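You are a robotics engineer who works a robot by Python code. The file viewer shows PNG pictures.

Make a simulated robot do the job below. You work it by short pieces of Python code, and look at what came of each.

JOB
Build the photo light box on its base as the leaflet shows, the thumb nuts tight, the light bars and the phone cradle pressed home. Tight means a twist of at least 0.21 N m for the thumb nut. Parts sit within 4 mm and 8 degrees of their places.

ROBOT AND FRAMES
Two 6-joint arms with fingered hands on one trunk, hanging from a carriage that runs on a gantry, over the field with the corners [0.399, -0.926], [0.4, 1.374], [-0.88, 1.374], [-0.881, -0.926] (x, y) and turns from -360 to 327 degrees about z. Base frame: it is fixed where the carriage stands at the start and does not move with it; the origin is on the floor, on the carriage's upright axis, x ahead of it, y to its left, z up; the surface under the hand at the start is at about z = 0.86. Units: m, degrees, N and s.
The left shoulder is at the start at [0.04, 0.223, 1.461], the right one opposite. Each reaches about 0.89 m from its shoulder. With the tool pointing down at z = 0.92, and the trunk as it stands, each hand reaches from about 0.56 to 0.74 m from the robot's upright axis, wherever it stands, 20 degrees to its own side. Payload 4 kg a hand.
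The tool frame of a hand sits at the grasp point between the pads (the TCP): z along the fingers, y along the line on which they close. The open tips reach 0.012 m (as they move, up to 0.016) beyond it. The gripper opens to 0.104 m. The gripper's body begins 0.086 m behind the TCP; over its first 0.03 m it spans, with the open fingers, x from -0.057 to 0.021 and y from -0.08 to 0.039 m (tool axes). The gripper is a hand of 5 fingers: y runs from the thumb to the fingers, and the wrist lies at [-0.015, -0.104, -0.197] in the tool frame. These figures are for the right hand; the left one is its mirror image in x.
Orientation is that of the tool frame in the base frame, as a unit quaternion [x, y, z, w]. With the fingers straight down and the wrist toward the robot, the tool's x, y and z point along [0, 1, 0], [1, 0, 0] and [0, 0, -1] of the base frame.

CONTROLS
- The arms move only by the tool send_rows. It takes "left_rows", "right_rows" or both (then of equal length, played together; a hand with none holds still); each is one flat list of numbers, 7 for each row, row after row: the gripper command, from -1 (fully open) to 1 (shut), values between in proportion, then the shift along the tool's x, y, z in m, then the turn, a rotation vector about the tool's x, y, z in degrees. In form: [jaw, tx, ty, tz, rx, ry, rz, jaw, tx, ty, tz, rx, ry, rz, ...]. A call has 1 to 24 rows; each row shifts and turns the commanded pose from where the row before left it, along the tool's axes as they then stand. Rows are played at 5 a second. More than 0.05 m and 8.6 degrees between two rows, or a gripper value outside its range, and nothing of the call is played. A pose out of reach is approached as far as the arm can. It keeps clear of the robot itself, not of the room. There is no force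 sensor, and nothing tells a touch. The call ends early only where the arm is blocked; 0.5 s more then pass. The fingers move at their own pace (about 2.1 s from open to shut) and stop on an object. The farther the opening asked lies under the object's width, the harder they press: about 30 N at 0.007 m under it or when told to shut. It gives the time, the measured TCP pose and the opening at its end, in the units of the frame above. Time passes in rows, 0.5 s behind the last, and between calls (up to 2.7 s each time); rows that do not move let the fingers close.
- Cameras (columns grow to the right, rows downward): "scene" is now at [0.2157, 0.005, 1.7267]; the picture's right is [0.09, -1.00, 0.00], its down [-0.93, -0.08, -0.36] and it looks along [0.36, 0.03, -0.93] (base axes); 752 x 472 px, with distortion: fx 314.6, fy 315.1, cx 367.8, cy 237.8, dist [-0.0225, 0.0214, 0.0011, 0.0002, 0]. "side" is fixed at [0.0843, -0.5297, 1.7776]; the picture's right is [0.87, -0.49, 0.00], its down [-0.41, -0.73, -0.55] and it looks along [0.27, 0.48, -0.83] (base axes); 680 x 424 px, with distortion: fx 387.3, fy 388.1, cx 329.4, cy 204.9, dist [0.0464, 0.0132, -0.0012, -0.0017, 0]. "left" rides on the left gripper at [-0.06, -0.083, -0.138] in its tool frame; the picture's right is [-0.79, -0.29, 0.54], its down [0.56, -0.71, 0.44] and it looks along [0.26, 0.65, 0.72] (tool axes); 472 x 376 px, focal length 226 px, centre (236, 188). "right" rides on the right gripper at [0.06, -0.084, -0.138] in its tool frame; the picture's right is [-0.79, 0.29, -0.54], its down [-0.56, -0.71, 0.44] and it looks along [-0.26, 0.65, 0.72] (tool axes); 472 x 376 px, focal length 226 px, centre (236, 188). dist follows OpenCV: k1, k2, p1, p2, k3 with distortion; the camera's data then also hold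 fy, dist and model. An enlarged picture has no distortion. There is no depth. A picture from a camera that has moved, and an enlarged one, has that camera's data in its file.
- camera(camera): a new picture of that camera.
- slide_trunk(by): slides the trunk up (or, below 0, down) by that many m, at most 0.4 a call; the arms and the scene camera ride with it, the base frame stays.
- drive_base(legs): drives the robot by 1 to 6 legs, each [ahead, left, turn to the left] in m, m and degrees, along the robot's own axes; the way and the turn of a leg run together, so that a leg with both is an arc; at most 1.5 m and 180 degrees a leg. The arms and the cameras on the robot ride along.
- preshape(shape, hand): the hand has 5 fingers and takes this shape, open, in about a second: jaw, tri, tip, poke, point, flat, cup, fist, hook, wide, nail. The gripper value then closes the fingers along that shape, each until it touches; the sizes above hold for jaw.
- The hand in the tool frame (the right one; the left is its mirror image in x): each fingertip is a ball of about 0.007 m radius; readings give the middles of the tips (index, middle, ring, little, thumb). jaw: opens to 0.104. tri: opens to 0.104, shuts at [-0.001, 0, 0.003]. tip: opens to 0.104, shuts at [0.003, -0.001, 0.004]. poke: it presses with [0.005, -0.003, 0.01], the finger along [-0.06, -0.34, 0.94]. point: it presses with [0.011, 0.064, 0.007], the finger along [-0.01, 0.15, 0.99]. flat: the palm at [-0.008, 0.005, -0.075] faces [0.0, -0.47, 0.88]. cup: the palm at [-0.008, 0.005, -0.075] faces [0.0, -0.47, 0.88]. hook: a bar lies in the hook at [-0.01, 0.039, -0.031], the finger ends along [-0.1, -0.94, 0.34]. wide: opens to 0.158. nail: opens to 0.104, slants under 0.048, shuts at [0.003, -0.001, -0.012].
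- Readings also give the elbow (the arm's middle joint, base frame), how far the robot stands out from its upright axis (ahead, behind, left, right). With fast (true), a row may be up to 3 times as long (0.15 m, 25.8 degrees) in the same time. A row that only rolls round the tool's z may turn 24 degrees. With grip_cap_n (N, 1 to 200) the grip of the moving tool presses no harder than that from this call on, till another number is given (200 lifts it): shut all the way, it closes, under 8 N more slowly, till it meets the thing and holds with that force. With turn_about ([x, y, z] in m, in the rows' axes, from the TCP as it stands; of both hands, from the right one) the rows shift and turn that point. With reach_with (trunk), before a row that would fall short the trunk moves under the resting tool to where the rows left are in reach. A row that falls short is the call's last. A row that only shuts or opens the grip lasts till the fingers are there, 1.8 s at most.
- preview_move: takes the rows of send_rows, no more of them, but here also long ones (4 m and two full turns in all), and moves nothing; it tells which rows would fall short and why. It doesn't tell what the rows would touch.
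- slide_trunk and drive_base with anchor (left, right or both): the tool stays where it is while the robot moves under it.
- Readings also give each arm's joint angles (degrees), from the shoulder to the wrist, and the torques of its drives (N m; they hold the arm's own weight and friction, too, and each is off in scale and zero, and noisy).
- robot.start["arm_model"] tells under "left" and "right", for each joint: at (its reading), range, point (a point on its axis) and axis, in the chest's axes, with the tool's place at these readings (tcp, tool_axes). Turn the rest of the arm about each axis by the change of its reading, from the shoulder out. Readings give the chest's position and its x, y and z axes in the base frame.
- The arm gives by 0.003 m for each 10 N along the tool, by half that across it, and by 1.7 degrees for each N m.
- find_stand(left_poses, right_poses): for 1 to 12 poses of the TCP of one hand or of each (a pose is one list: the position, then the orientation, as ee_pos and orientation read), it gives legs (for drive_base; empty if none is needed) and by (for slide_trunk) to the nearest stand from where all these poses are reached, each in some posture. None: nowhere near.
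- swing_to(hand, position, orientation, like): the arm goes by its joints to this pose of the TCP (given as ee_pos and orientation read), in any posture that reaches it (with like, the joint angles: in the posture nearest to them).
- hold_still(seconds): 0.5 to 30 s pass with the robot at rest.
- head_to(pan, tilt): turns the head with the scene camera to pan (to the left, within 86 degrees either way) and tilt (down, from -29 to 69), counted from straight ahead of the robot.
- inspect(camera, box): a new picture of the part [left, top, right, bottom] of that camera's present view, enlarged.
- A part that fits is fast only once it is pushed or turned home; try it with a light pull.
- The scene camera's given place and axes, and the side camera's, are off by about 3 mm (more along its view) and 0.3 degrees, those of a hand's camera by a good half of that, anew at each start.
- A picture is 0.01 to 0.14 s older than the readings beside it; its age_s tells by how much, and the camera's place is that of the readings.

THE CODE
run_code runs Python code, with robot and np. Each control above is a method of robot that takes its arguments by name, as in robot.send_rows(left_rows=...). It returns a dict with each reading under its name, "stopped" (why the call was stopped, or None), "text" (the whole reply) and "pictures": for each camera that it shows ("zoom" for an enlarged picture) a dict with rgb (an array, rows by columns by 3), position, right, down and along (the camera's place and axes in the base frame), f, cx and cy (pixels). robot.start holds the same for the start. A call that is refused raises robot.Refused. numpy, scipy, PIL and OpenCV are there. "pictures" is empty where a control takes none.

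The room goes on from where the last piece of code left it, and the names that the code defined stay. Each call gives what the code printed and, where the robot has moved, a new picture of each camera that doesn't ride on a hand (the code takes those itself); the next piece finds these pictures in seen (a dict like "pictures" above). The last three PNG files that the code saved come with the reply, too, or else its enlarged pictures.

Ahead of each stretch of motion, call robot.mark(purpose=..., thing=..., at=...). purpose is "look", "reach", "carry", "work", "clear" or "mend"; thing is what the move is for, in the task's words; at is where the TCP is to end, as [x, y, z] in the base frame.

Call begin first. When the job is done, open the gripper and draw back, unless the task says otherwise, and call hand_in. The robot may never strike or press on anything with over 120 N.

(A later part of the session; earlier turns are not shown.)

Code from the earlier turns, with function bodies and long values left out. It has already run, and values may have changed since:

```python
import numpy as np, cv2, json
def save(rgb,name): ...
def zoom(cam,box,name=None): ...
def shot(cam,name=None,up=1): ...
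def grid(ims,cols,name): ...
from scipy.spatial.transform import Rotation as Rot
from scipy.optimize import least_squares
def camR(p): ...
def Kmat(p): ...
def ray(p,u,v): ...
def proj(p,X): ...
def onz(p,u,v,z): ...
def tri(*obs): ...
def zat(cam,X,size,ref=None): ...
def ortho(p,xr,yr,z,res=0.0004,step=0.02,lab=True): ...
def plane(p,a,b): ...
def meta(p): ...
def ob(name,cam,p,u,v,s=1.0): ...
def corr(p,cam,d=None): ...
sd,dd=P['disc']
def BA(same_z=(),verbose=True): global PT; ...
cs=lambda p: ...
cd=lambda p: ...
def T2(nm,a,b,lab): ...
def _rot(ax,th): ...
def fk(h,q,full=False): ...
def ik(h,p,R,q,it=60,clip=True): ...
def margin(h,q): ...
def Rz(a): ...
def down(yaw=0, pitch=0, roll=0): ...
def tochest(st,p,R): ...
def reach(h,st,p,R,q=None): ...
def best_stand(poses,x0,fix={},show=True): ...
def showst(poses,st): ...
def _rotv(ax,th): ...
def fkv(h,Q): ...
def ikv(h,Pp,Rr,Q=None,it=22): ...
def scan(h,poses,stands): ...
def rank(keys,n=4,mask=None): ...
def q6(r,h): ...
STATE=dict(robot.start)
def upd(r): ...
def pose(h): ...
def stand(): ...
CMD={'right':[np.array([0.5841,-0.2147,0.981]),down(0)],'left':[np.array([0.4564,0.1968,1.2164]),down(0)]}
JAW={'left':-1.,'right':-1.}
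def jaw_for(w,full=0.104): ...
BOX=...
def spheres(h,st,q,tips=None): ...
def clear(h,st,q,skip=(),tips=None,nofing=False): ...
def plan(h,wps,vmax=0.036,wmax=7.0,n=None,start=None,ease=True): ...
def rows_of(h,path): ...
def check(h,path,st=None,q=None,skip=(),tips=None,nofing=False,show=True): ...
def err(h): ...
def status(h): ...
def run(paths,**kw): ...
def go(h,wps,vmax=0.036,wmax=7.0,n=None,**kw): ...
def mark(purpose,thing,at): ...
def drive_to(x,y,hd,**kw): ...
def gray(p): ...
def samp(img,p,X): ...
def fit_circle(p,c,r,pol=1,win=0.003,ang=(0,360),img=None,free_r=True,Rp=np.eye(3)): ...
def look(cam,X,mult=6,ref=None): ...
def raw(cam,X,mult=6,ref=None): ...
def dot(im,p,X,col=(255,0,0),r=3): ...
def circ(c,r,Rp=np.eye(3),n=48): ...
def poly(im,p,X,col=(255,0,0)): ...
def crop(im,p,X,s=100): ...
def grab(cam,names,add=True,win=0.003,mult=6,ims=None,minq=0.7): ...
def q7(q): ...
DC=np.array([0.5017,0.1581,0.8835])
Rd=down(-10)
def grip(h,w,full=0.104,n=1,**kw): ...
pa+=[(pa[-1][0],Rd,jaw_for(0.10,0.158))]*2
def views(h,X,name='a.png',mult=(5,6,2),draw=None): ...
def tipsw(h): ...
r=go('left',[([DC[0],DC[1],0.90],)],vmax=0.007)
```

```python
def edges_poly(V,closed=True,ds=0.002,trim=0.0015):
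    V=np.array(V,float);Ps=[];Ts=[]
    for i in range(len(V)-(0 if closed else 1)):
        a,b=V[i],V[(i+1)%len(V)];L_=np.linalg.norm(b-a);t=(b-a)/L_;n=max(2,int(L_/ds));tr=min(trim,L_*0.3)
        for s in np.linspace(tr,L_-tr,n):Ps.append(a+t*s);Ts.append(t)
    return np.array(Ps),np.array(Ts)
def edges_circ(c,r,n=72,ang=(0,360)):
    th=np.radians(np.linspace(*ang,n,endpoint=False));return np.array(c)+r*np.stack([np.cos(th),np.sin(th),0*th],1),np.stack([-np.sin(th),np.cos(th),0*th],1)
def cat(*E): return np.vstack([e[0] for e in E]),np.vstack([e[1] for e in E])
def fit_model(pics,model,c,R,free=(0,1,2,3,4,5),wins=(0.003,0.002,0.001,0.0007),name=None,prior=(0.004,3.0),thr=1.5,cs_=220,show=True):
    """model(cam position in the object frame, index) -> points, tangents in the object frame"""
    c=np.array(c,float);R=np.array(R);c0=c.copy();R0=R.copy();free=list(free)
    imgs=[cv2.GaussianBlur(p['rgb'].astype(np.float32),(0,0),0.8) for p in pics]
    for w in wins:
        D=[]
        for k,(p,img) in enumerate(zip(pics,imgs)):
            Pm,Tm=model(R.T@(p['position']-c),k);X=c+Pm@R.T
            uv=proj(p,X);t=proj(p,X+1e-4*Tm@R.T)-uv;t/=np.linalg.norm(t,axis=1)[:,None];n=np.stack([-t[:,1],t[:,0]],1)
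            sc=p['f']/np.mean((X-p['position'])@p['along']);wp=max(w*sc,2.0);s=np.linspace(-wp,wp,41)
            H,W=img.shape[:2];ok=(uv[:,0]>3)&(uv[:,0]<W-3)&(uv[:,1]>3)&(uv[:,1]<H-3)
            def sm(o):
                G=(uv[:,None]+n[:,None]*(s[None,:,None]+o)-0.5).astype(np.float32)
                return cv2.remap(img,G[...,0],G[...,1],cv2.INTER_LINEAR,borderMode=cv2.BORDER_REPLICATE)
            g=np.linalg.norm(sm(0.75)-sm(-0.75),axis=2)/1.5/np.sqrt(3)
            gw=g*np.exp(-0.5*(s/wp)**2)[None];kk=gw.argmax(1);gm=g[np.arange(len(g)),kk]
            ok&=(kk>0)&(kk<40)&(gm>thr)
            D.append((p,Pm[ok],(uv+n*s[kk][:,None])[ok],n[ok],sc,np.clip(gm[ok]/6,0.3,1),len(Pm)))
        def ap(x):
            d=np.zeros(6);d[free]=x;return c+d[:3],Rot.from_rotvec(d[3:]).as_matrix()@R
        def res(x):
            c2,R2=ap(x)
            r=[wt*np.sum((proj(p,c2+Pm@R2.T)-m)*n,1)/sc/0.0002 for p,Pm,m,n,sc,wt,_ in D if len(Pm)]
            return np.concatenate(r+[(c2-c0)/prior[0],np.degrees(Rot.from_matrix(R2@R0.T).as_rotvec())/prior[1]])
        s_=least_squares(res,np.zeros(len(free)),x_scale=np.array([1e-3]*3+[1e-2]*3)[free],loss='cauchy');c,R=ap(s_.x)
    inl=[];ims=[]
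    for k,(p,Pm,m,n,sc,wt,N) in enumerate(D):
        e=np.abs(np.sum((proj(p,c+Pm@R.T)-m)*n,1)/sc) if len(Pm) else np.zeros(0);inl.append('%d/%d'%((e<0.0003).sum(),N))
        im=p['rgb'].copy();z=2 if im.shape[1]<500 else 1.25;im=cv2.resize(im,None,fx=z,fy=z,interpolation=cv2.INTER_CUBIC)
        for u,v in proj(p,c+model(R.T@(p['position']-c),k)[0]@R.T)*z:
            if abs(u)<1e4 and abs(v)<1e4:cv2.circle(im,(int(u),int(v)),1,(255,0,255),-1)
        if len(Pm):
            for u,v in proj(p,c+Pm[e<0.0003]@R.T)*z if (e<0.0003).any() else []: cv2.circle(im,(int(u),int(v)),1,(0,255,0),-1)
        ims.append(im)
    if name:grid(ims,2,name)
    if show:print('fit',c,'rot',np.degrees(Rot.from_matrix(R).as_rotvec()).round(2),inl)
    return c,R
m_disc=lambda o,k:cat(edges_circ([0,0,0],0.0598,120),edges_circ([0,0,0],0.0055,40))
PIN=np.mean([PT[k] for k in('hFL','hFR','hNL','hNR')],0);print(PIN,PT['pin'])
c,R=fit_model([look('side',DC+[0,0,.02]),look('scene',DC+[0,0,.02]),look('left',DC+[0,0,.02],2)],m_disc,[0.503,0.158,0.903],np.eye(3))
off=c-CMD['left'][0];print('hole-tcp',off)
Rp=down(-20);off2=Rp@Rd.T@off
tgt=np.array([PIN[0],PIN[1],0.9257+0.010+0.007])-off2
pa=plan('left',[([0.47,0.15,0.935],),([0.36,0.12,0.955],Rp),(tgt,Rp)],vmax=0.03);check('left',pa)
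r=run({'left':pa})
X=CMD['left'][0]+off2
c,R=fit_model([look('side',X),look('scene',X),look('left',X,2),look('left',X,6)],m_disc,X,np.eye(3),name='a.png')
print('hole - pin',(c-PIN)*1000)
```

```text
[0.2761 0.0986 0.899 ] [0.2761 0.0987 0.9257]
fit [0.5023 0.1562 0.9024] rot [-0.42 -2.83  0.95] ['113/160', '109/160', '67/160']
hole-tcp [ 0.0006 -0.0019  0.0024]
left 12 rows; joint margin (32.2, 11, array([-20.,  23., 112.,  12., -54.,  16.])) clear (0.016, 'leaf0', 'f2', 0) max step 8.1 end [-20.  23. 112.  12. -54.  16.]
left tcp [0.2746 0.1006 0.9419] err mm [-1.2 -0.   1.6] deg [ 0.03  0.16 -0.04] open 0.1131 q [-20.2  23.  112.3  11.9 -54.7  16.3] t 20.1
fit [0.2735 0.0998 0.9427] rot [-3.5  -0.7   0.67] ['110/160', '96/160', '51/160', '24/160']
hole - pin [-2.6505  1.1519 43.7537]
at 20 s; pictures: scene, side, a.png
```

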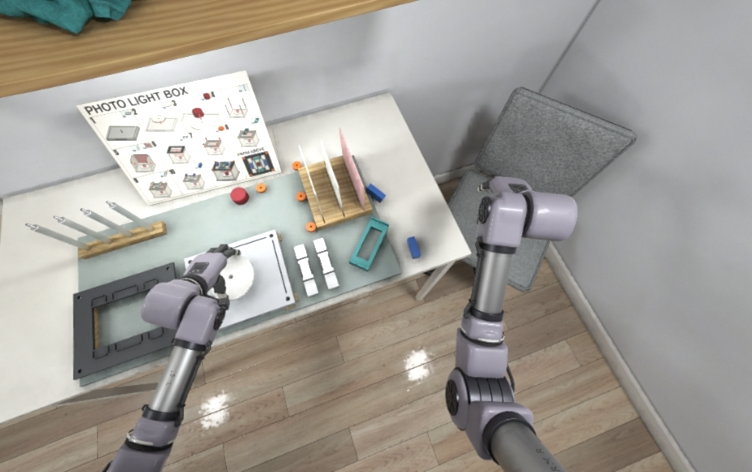

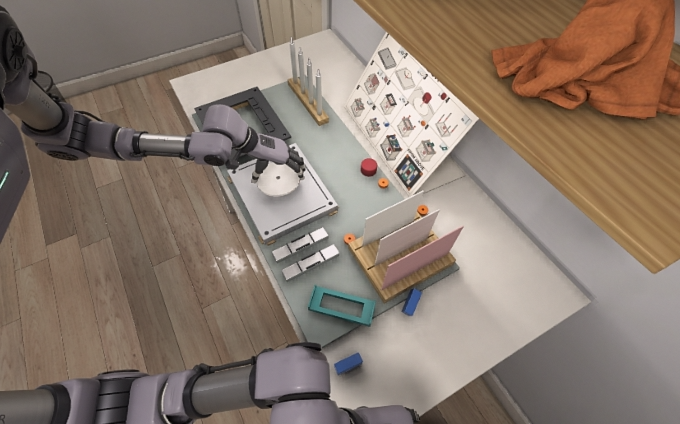

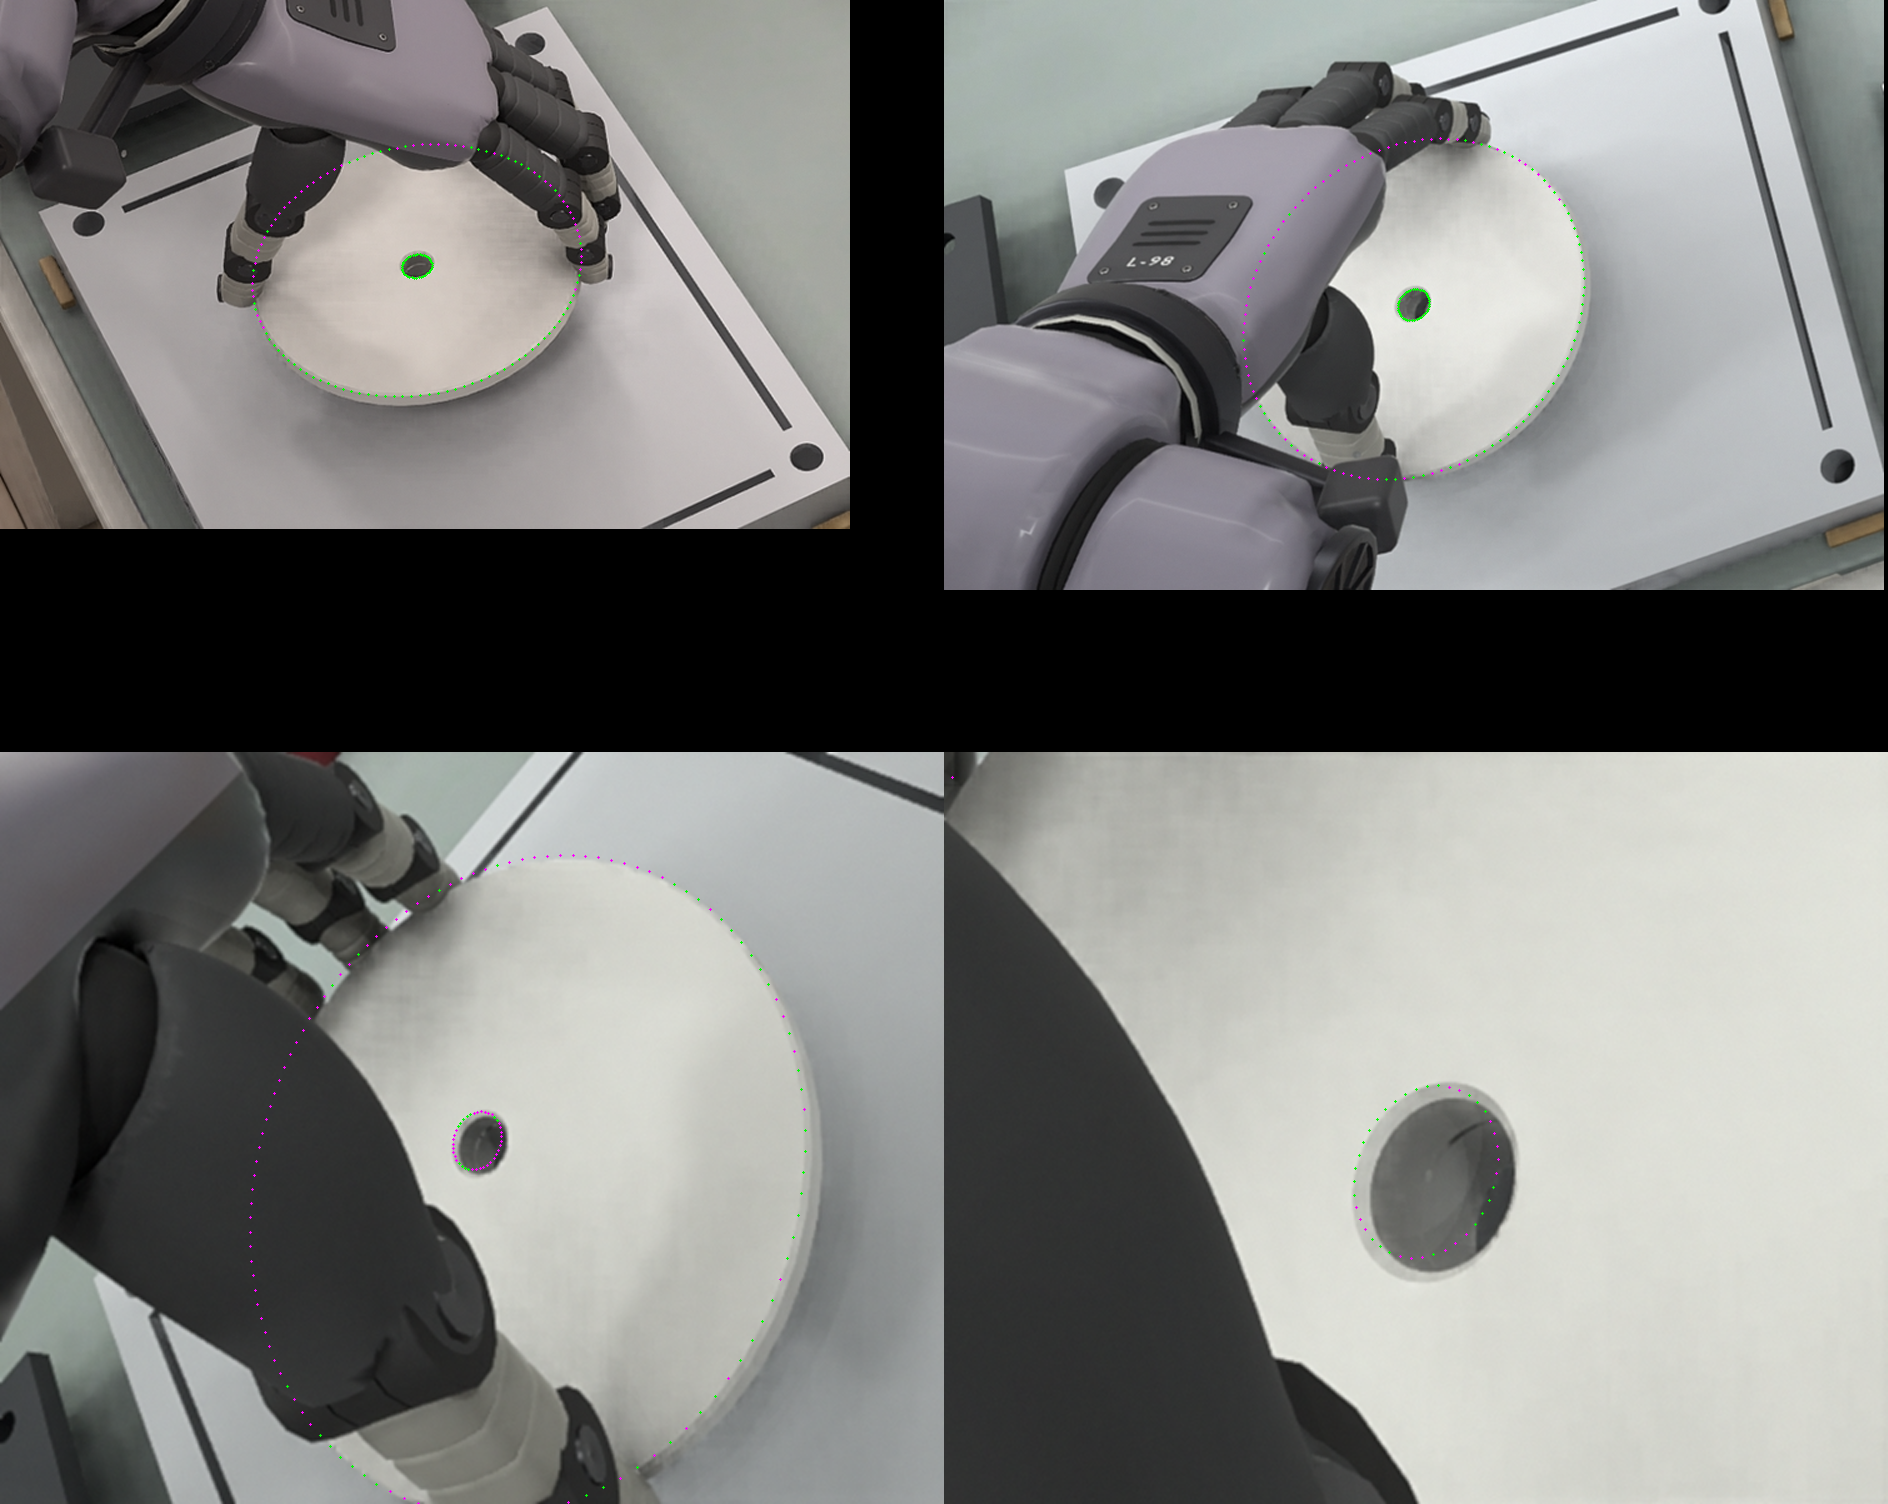

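```python
print(STATE['left_fingertips'])
c,R=fit_model([look('side',X),look('scene',X)],m_disc,c,R)
def level(R):
    n=R[:,2];ax=np.cross(n,[0,0,1.]);s=np.linalg.norm(ax)
    return np.eye(3) if s<1e-9 else _rot(ax/s,np.arcsin(s))
def place(h,c,dR,ct):
    """commanded TCP pose that takes the held point c to ct, turning by dR"""
    p,Rt=CMD[h];return np.array(ct)+dR@(p-c),dR@Rt
dR=level(R)
w1=place('left',c,dR,[PIN[0],PIN[1],0.940]);w2=place('left',c,dR,[PIN[0],PIN[1],0.928])
pa=plan('left',[w1],n=3)+plan('left',[w2],n=4,start=(*w1,JAW['left']))
check('left',pa);r=run({'left':pa});print(STATE['left_fingertips'])
X=np.array([PIN[0],PIN[1],0.928])
c,R=fit_model([look('side',X),look('scene',X)],m_disc,X,np.eye(3));print((c-X)*1000)
views('left',X,mult=(6,6,4))
```

```text
[[-0.0125, 0.0626, -0.0008], [0.0105, 0.0621, 0.0013], [0.0307, 0.0621, -0.001], [0.0553, 0.0561, -0.0188], [0.0004, -0.0627, 0.0001]]
fit [0.2734 0.0994 0.9436] rot [-3.41 -0.94  0.19] ['109/160', '102/160']
left 7 rows; joint margin (32.5, 0, array([-19.,  22., 112.,  11., -55.,  15.])) clear (0.016, 'base', 'f1', 6) max step 2.2 end [-17.  19. 108.   8. -56.  13.]
left tcp [0.2771 0.1001 0.925 ] err mm [-1.4 -0.   0.3] deg [0.01 0.18 0.12] open 0.1134 q [-17.4  19.4 108.8   8.4 -56.8  12.9] t 21.9
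[[-0.0125, 0.0626, -0.0008], [0.0104, 0.0633, 0.0025], [0.0307, 0.0621, -0.001], [0.0553, 0.0561, -0.0188], [0.0009, -0.0635, 0.0004]]
fit [0.2766 0.099  0.927 ] rot [-1.24  0.86 -1.35] ['103/160', '100/160']
[ 0.4593  0.3374 -0.9974]
at 22 s; pictures: scene, side, a.png
```

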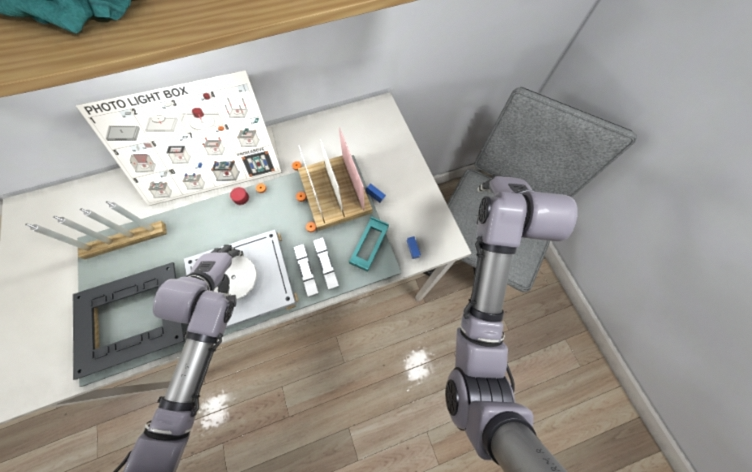

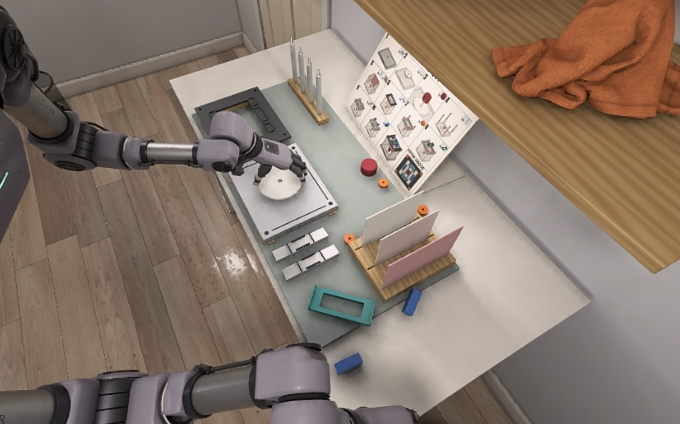

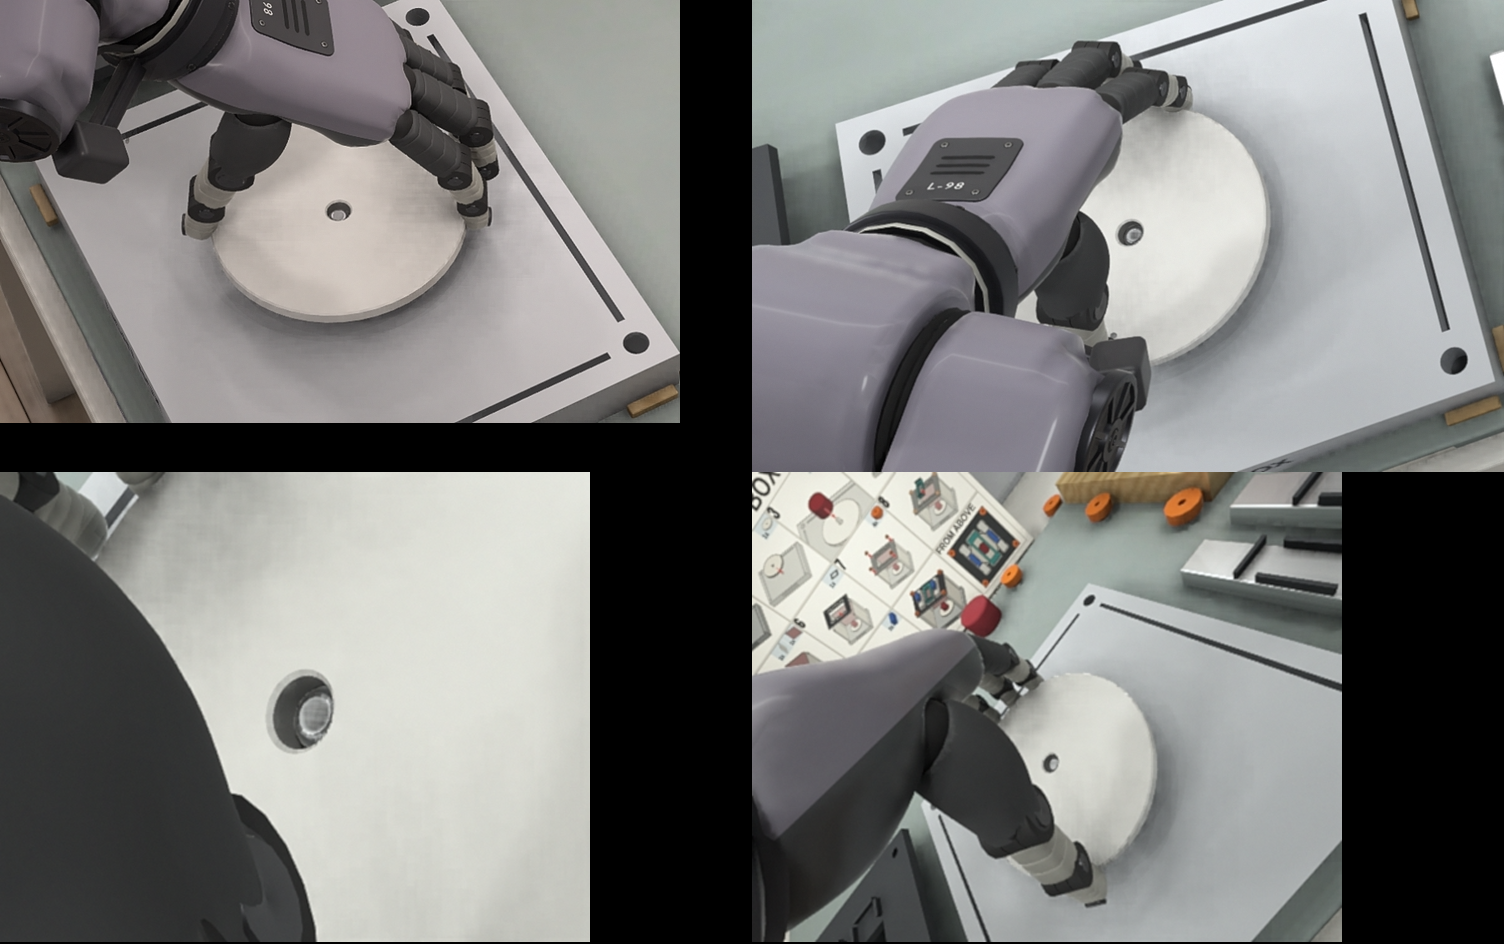

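```python
p0,R0_=CMD['left']
r=go('left',[(p0+[-0.0003,-0.0002,-0.0165],)],n=4)
mark('clear','turntable disc',p0+[0.02,0,0.04])
p1=CMD['left'][0];jo=jaw_for(0.14,0.158)
pa=[(p1,R0_,jo)]+plan('left',[(p1+[0,0,0.025],),([0.31,0.09,0.965],down(-15))],start=(p1,R0_,jo),vmax=0.02)
r=run({'left':pa})
X=np.array([PIN[0],PIN[1],0.909])
c,R=fit_model([look('side',X),look('scene',X)],m_disc,X,np.eye(3));print((c-X)*1000)
views('left',X,mult=(6,6,3))
```

```text
left tcp [0.2777 0.0996 0.9089] err mm [-0.5 -0.3  0.7] deg [ 0.07  0.09 -0.04] open 0.1133 q [-16.9  18.1 105.8   7.7 -54.4  11.8] t 23.1
left tcp [0.3114 0.0908 0.9658] err mm [1.4 0.8 0.8] deg [ 0.23 -0.11 -0.21] open 0.1408 q [-13.1  21.3 111.1   9.1 -61.3  19.4] t 26.4
fit [0.2766 0.0985 0.9122] rot [ 0.01 -0.05 -0.26] ['134/160', '93/160']
[ 0.4372 -0.1415  3.1651]
at 26 s; pictures: scene, side, a.png
```

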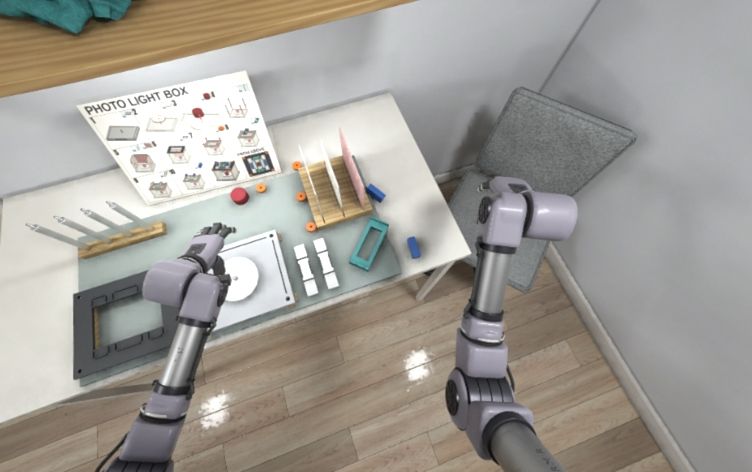

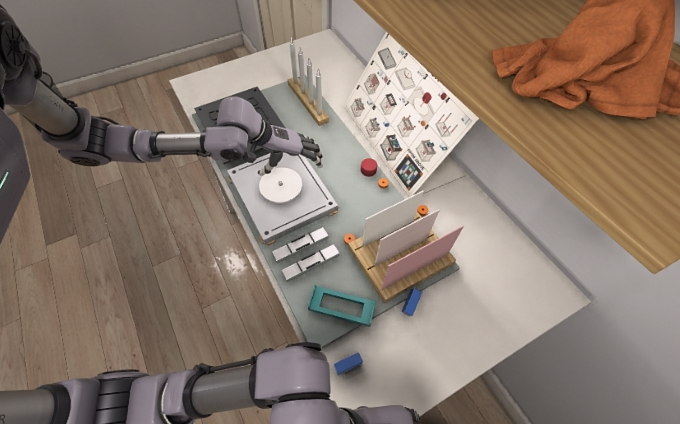

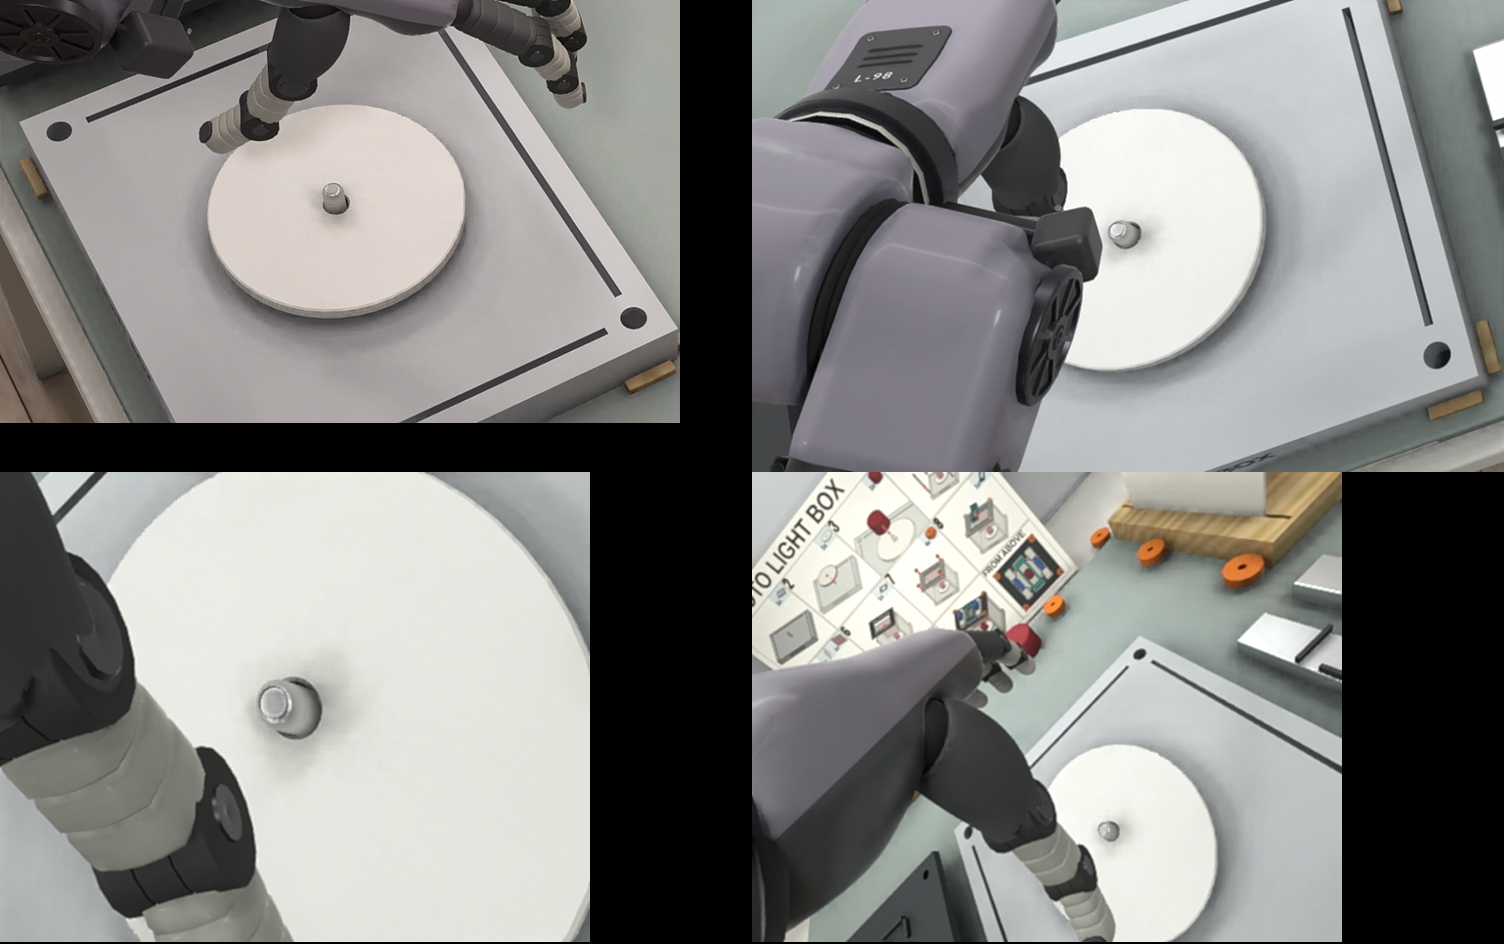

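```python
def sil(o,r,z0,z1,f0=0.0005,f1=0.0005,nside=12,top=True,bot=True,narc=16):
    """silhouette of a cylinder about z with edge radii f0 (bottom), f1 (top)"""
    rho=np.hypot(o[0],o[1]);phi=np.arctan2(o[1],o[0]);Ps=[];Ts=[]
    def add(X,n):
        t=np.cross(n,o-X);Ps.append(X);Ts.append(t/np.linalg.norm(t))
    if rho>r*1.05:
        for sg in(1,-1):
            th=phi+sg*np.arccos(r/rho);n=np.array([np.cos(th),np.sin(th),0])
            for z in np.linspace(z0+f0+0.0005,z1-f1-0.0005,nside):add(n*r+[0,0,z],n)
    for on,zc,f,sg in((top,z1-f1,f1,1),(bot,z0+f0,f0,-1)):
        if not on:continue
        for th in phi+np.linspace(0,2*np.pi,2*narc,endpoint=False):
            d=np.array([np.cos(th),np.sin(th),0]);C=d*(r-f)+[0,0,zc];v=o-C;a,b=v@d,v[2]
            n=np.array([b,-a]);n/=np.linalg.norm(n)
            if n[0]<0:n=-n
            if n[1]*sg<=0:continue
            n3=d*n[0]+[0,0,n[1]];add(C+f*n3,n3)
    return np.array(Ps),np.array(Ts)
mark('reach','red cap',[0.535,0.046,0.893])
r=upd(robot.preshape(shape='tri',hand='left'));JAW['left']=-1.;print(STATE['left_fingertips'],STATE['left_opening'])
X=np.array([0.535,0.0465,0.889])
pics=[look('side',X),look('scene',X),cs(sd)]
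for rr,hh,ff in((0.0235,0.03,0.003),(0.024,0.03,0.003),(0.024,0.028,0.003),(0.024,0.032,0.004),(0.024,0.030,0.004)):
    print(rr,hh,ff,end=' ');m_cap=lambda o,k:sil(o,rr,-hh/2,hh/2,ff,ff,nside=6,narc=30)
    c,R=fit_model(pics,m_cap,X,np.eye(3),free=(0,1,2),name='a.png')
```

```text
[[-0.0103, 0.0591, 0.0035], [0.0107, 0.06, 0.0034], [0.0263, -0.007, -0.0481], [0.0418, -0.0087, -0.0566], [0.0001, -0.059, 0.0009]] 0.0986
0.0235 0.03 0.003 fit [0.5349 0.046  0.8885] rot [0. 0. 0.] ['31/72', '34/72', '33/72']
0.024 0.03 0.003 fit [0.5357 0.0465 0.8869] rot [0. 0. 0.] ['71/72', '72/72', '72/72']
0.024 0.028 0.003 fit [0.5356 0.0464 0.8878] rot [0. 0. 0.] ['41/72', '47/72', '56/72']
0.024 0.032 0.004 fit [0.5357 0.0465 0.8868] rot [0. 0. 0.] ['70/72', '71/72', '72/72']
0.024 0.03 0.004 fit [0.5356 0.0465 0.8875] rot [0. 0. 0.] ['45/72', '50/72', '60/72']
at 27 s; pictures: scene, side, a.png
```

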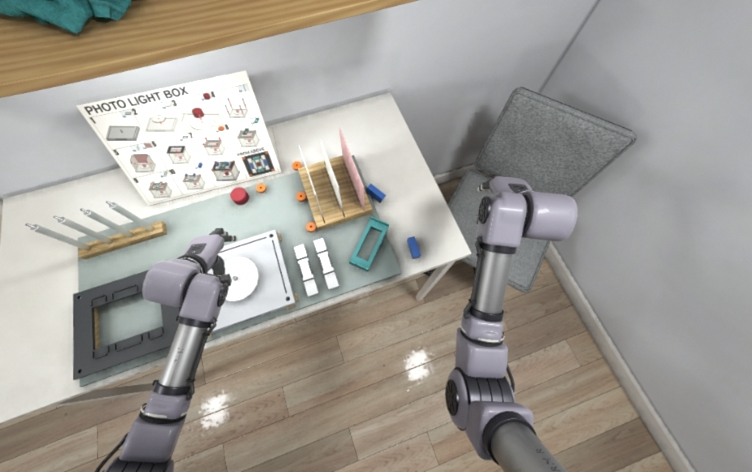

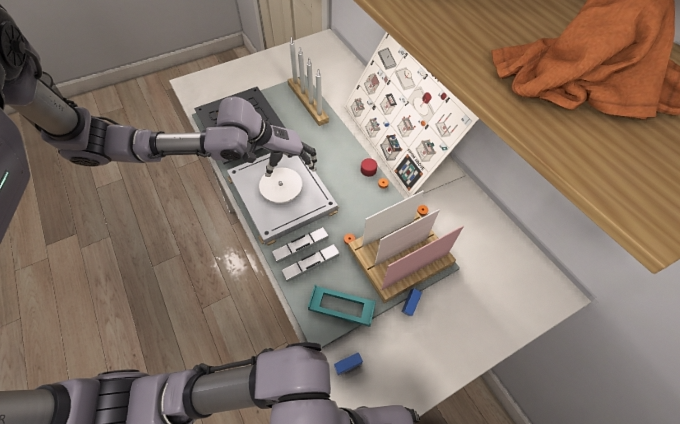

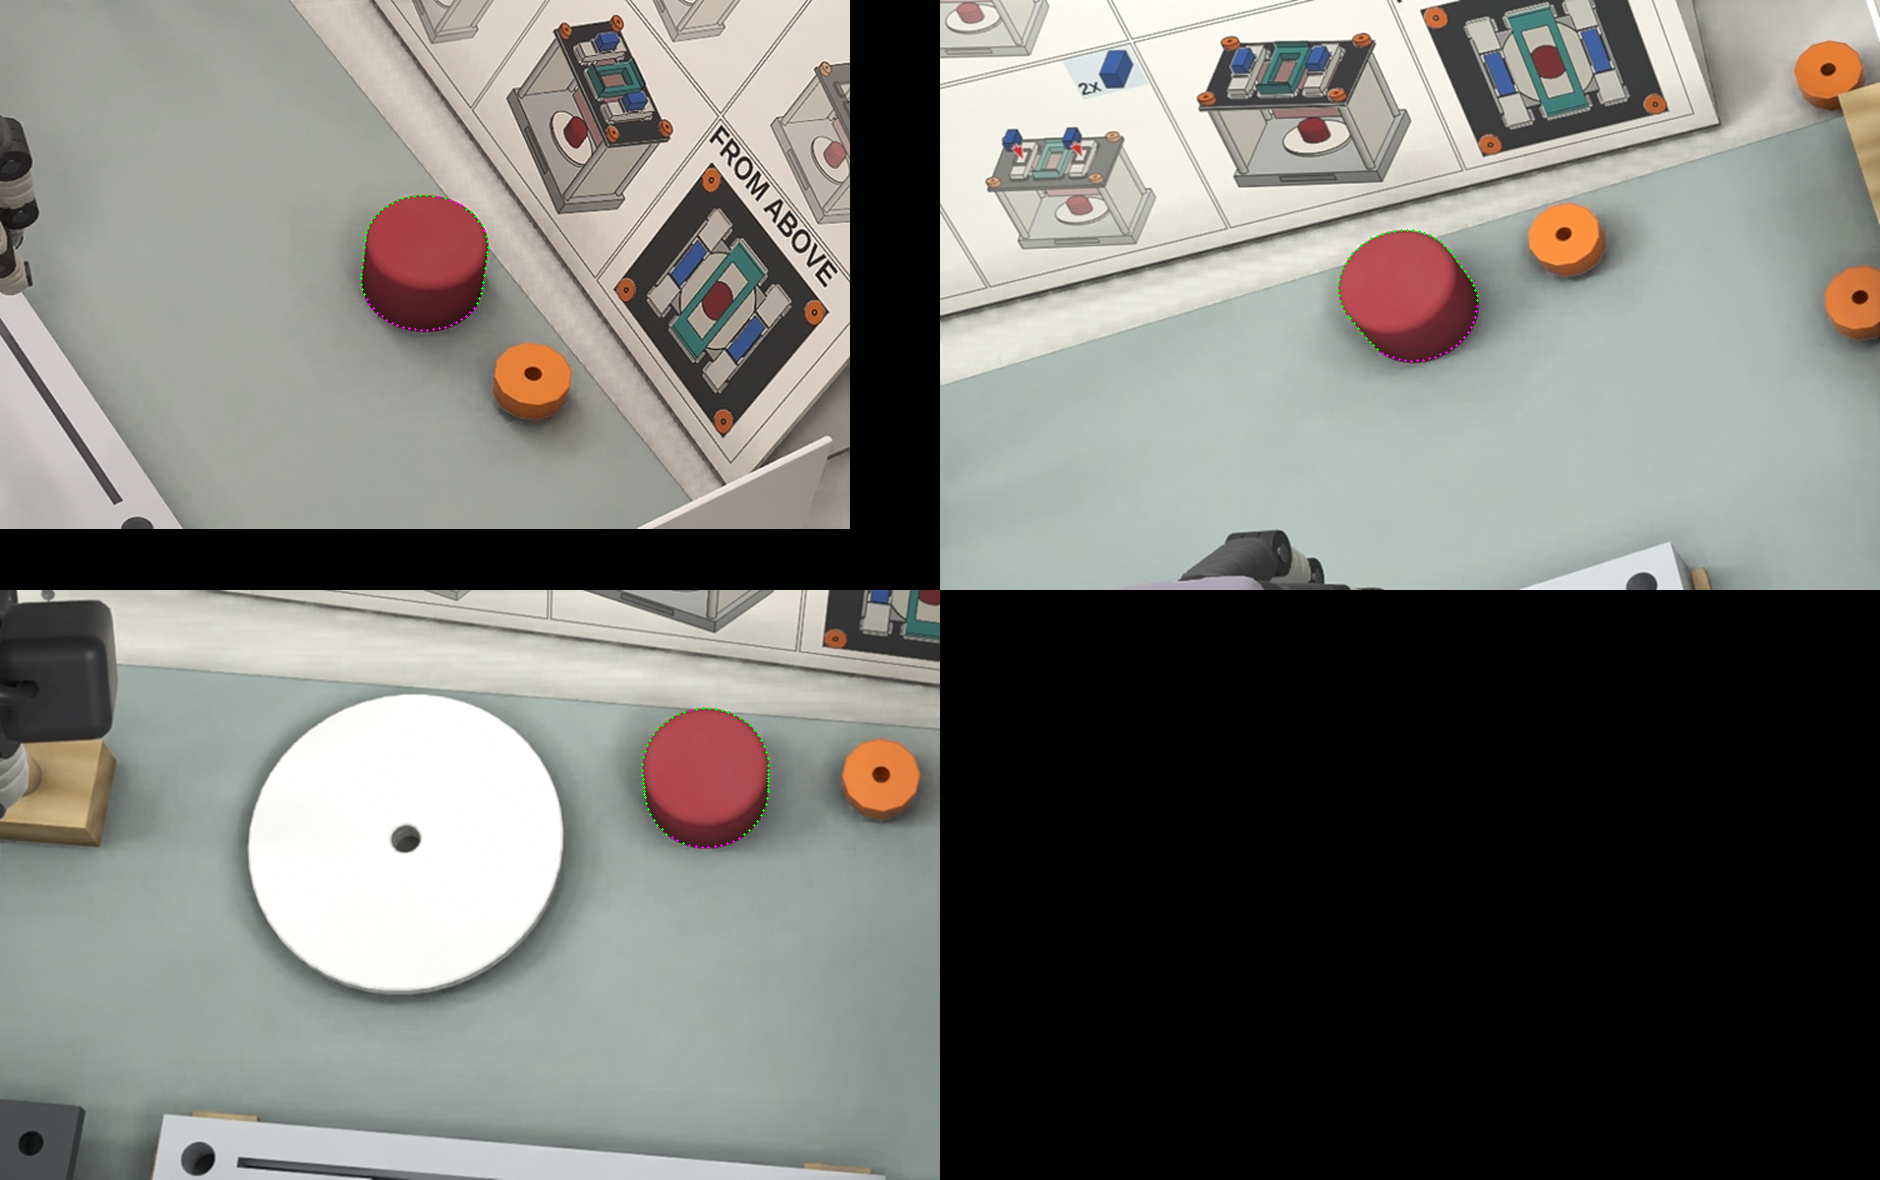

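```python
m_cap=lambda o,k:sil(o,0.024,-0.015,0.015,0.003,0.003,nside=8,narc=30)
CC=np.array([0.5357,0.0465,0.8869]);del BOX['cap']
Rd=down(-8);g=np.array([CC[0],CC[1],0.893])-Rd@[0,0.0005,0]
pa=plan('left',[([0.49,0.055,0.95],Rd,jaw_for(0.068)),(g+[0,0,0.022],Rd),(g,Rd)],vmax=0.03);check('left',pa,skip=('table',))
r=run({'left':pa});print(STATE['left_fingertips'])
r=grip('left',0.036,n=1,grip_cap_n=20);print(STATE['left_fingertips'])
c,R=fit_model([look('side',CC),look('scene',CC)],m_cap,CC,np.eye(3),name='b.png')
views('left',CC,mult=(6,6,3))
```

```text
left 13 rows; joint margin (28.5, 12, array([ 39.,  13.,  30.,   5., -33.,   9.])) clear (-0.008, 'leaf0', 'f0', 10) max step 13.5 end [ 39.  13.  30.   5. -33.   9.]
left tcp [0.535  0.0463 0.893 ] err mm [-0.2 -0.3  0. ] deg [ 0.16 -0.01 -0.03] open 0.0694 q [ 38.4  12.5  30.8   4.5 -33.5   9. ] t 30.2
[[-0.009, 0.0407, 0.0036], [0.01, 0.0414, 0.0041], [0.0259, -0.0074, -0.0554], [0.0421, -0.0094, -0.0609], [-0.0007, -0.0419, 0.0027]]
left tcp [0.5348 0.0463 0.893 ] err mm [-0.4 -0.3  0. ] deg [ 0.16 -0.01 -0.03] open 0.0379 q [ 38.4  12.5  30.9   4.4 -33.5   9.1] t 31.7
[[-0.0075, 0.0266, 0.0038], [0.0105, 0.0275, 0.0037], [0.0257, -0.0063, -0.06], [0.0417, -0.0096, -0.066], [0.0005, -0.0285, 0.004]]
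fit [0.5338 0.0462 0.888 ] rot [ 0.78 -0.51 -0.61] ['62/76', '35/76']
at 32 s; pictures: scene, side, b.png, a.png
```

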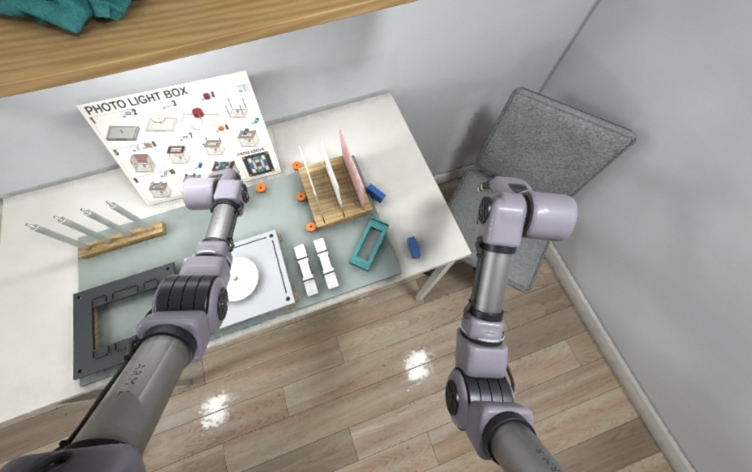

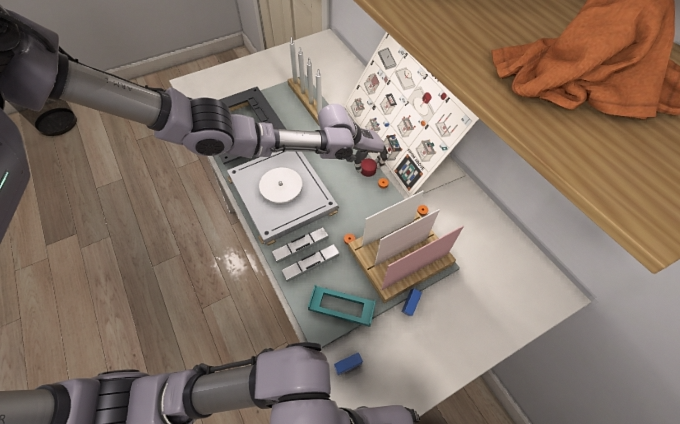

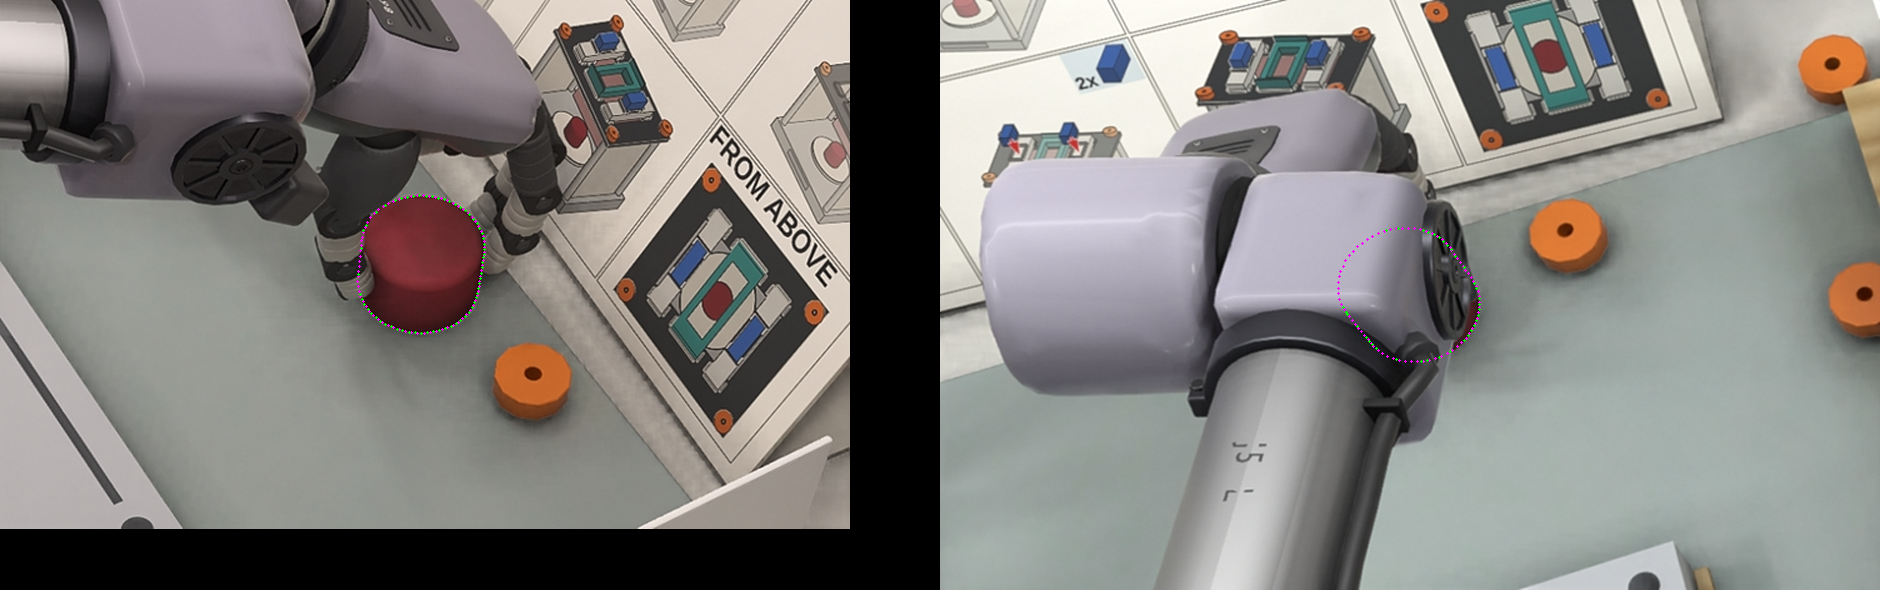

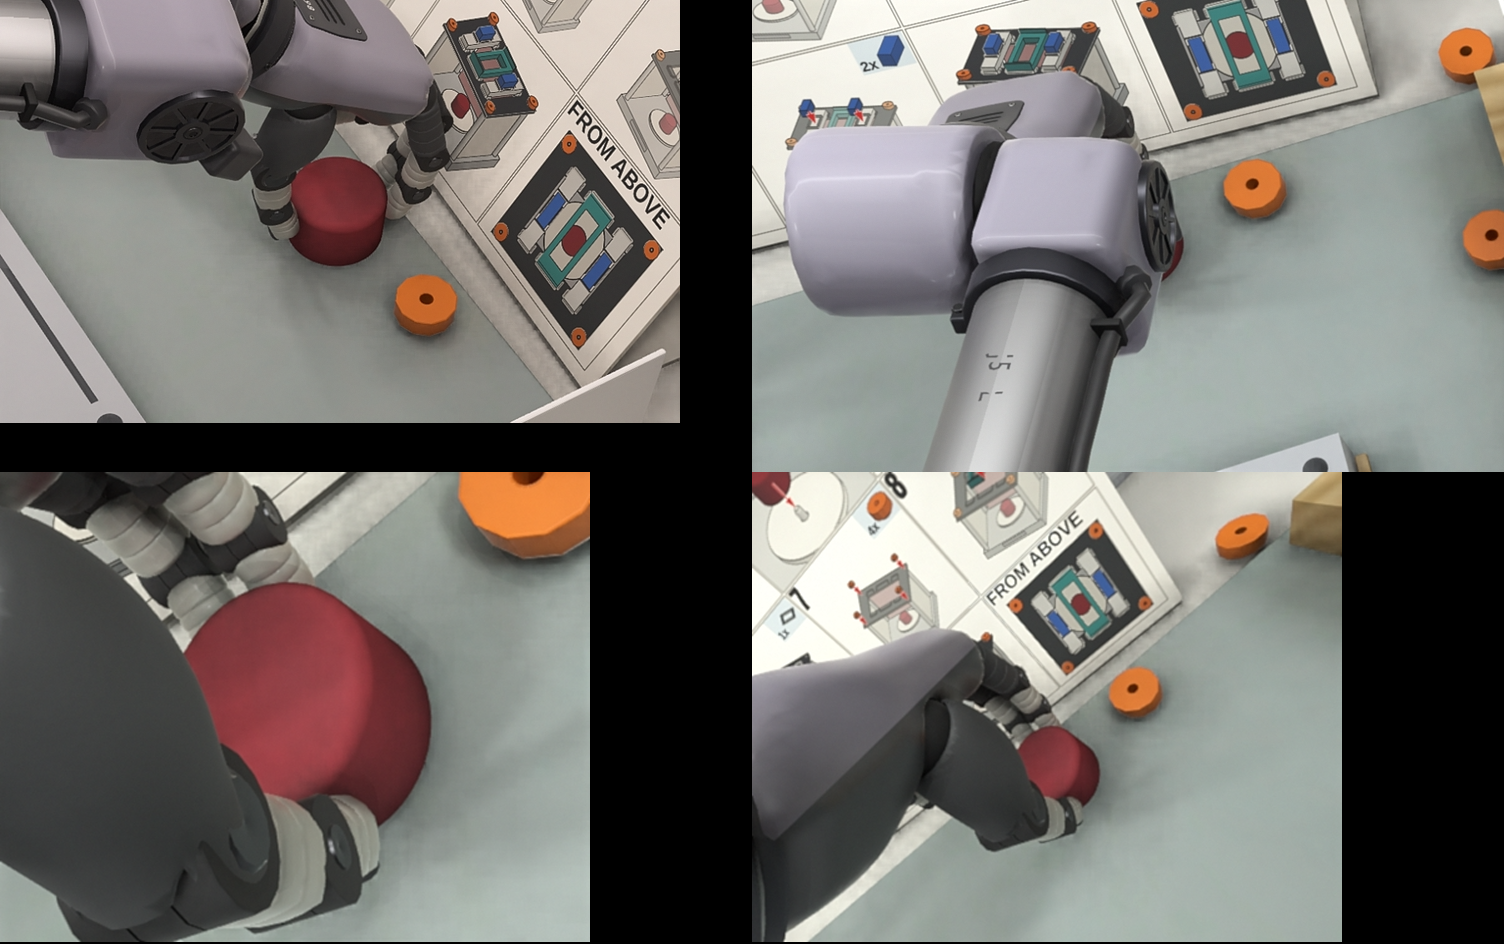

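```python
c=np.array([0.5342,0.0462,0.8872]);Rp=down(-22)
w=place('left',c,Rp@Rd.T,[PIN[0],PIN[1],0.946])
mark('carry','red cap',w[0]-[0,0,0.019])
pa=plan('left',[(CMD['left'][0]+[-0.008,0,0.03],),([0.37,0.08,0.968],Rp),w],vmax=0.034);check('left',pa,skip=('table','leaf0'))
r=run({'left':pa});print(STATE['left_fingertips'])
X=np.array([PIN[0],PIN[1],0.946])
c,R=fit_model([look('side',X),look('scene',X),look('left',X,3)],m_cap,X,np.eye(3),name='a.png');print((c-X)*1000)
c2,R2=fit_model([look('side',X),look('scene',X)],m_cap,X,np.eye(3));print((c2-X)*1000)
```

```text
left 13 rows; joint margin (30.2, 12, array([-20.,  24., 114.,  14., -56.,  15.])) clear (0.041, 'leaf1', 'f2', 0) max step 11.6 end [-20.  24. 114.  14. -56.  15.]
left tcp [0.2749 0.0992 0.9524] err mm [-2.3  0.4  0.6] deg [-0.06  0.09  0.24] open 0.0386 q [-20.3  24.4 114.1  13.9 -55.9  15.1] t 35.0
[[-0.0075, 0.0266, 0.0038], [0.0106, 0.0261, 0.004], [0.0268, -0.0036, -0.0658], [0.0427, -0.0067, -0.0708], [0.0002, -0.03, 0.0035]]
fit [0.2735 0.1003 0.9447] rot [ 0.42  0.91 -0.68] ['66/76', '59/76', '17/76']
[-2.6541  1.6901 -1.325 ]
fit [0.2735 0.1003 0.9448] rot [0.37 0.94 0.26] ['67/76', '60/76']
[-2.6694  1.625  -1.2183]
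at 35 s; pictures: scene, side, a.png
```

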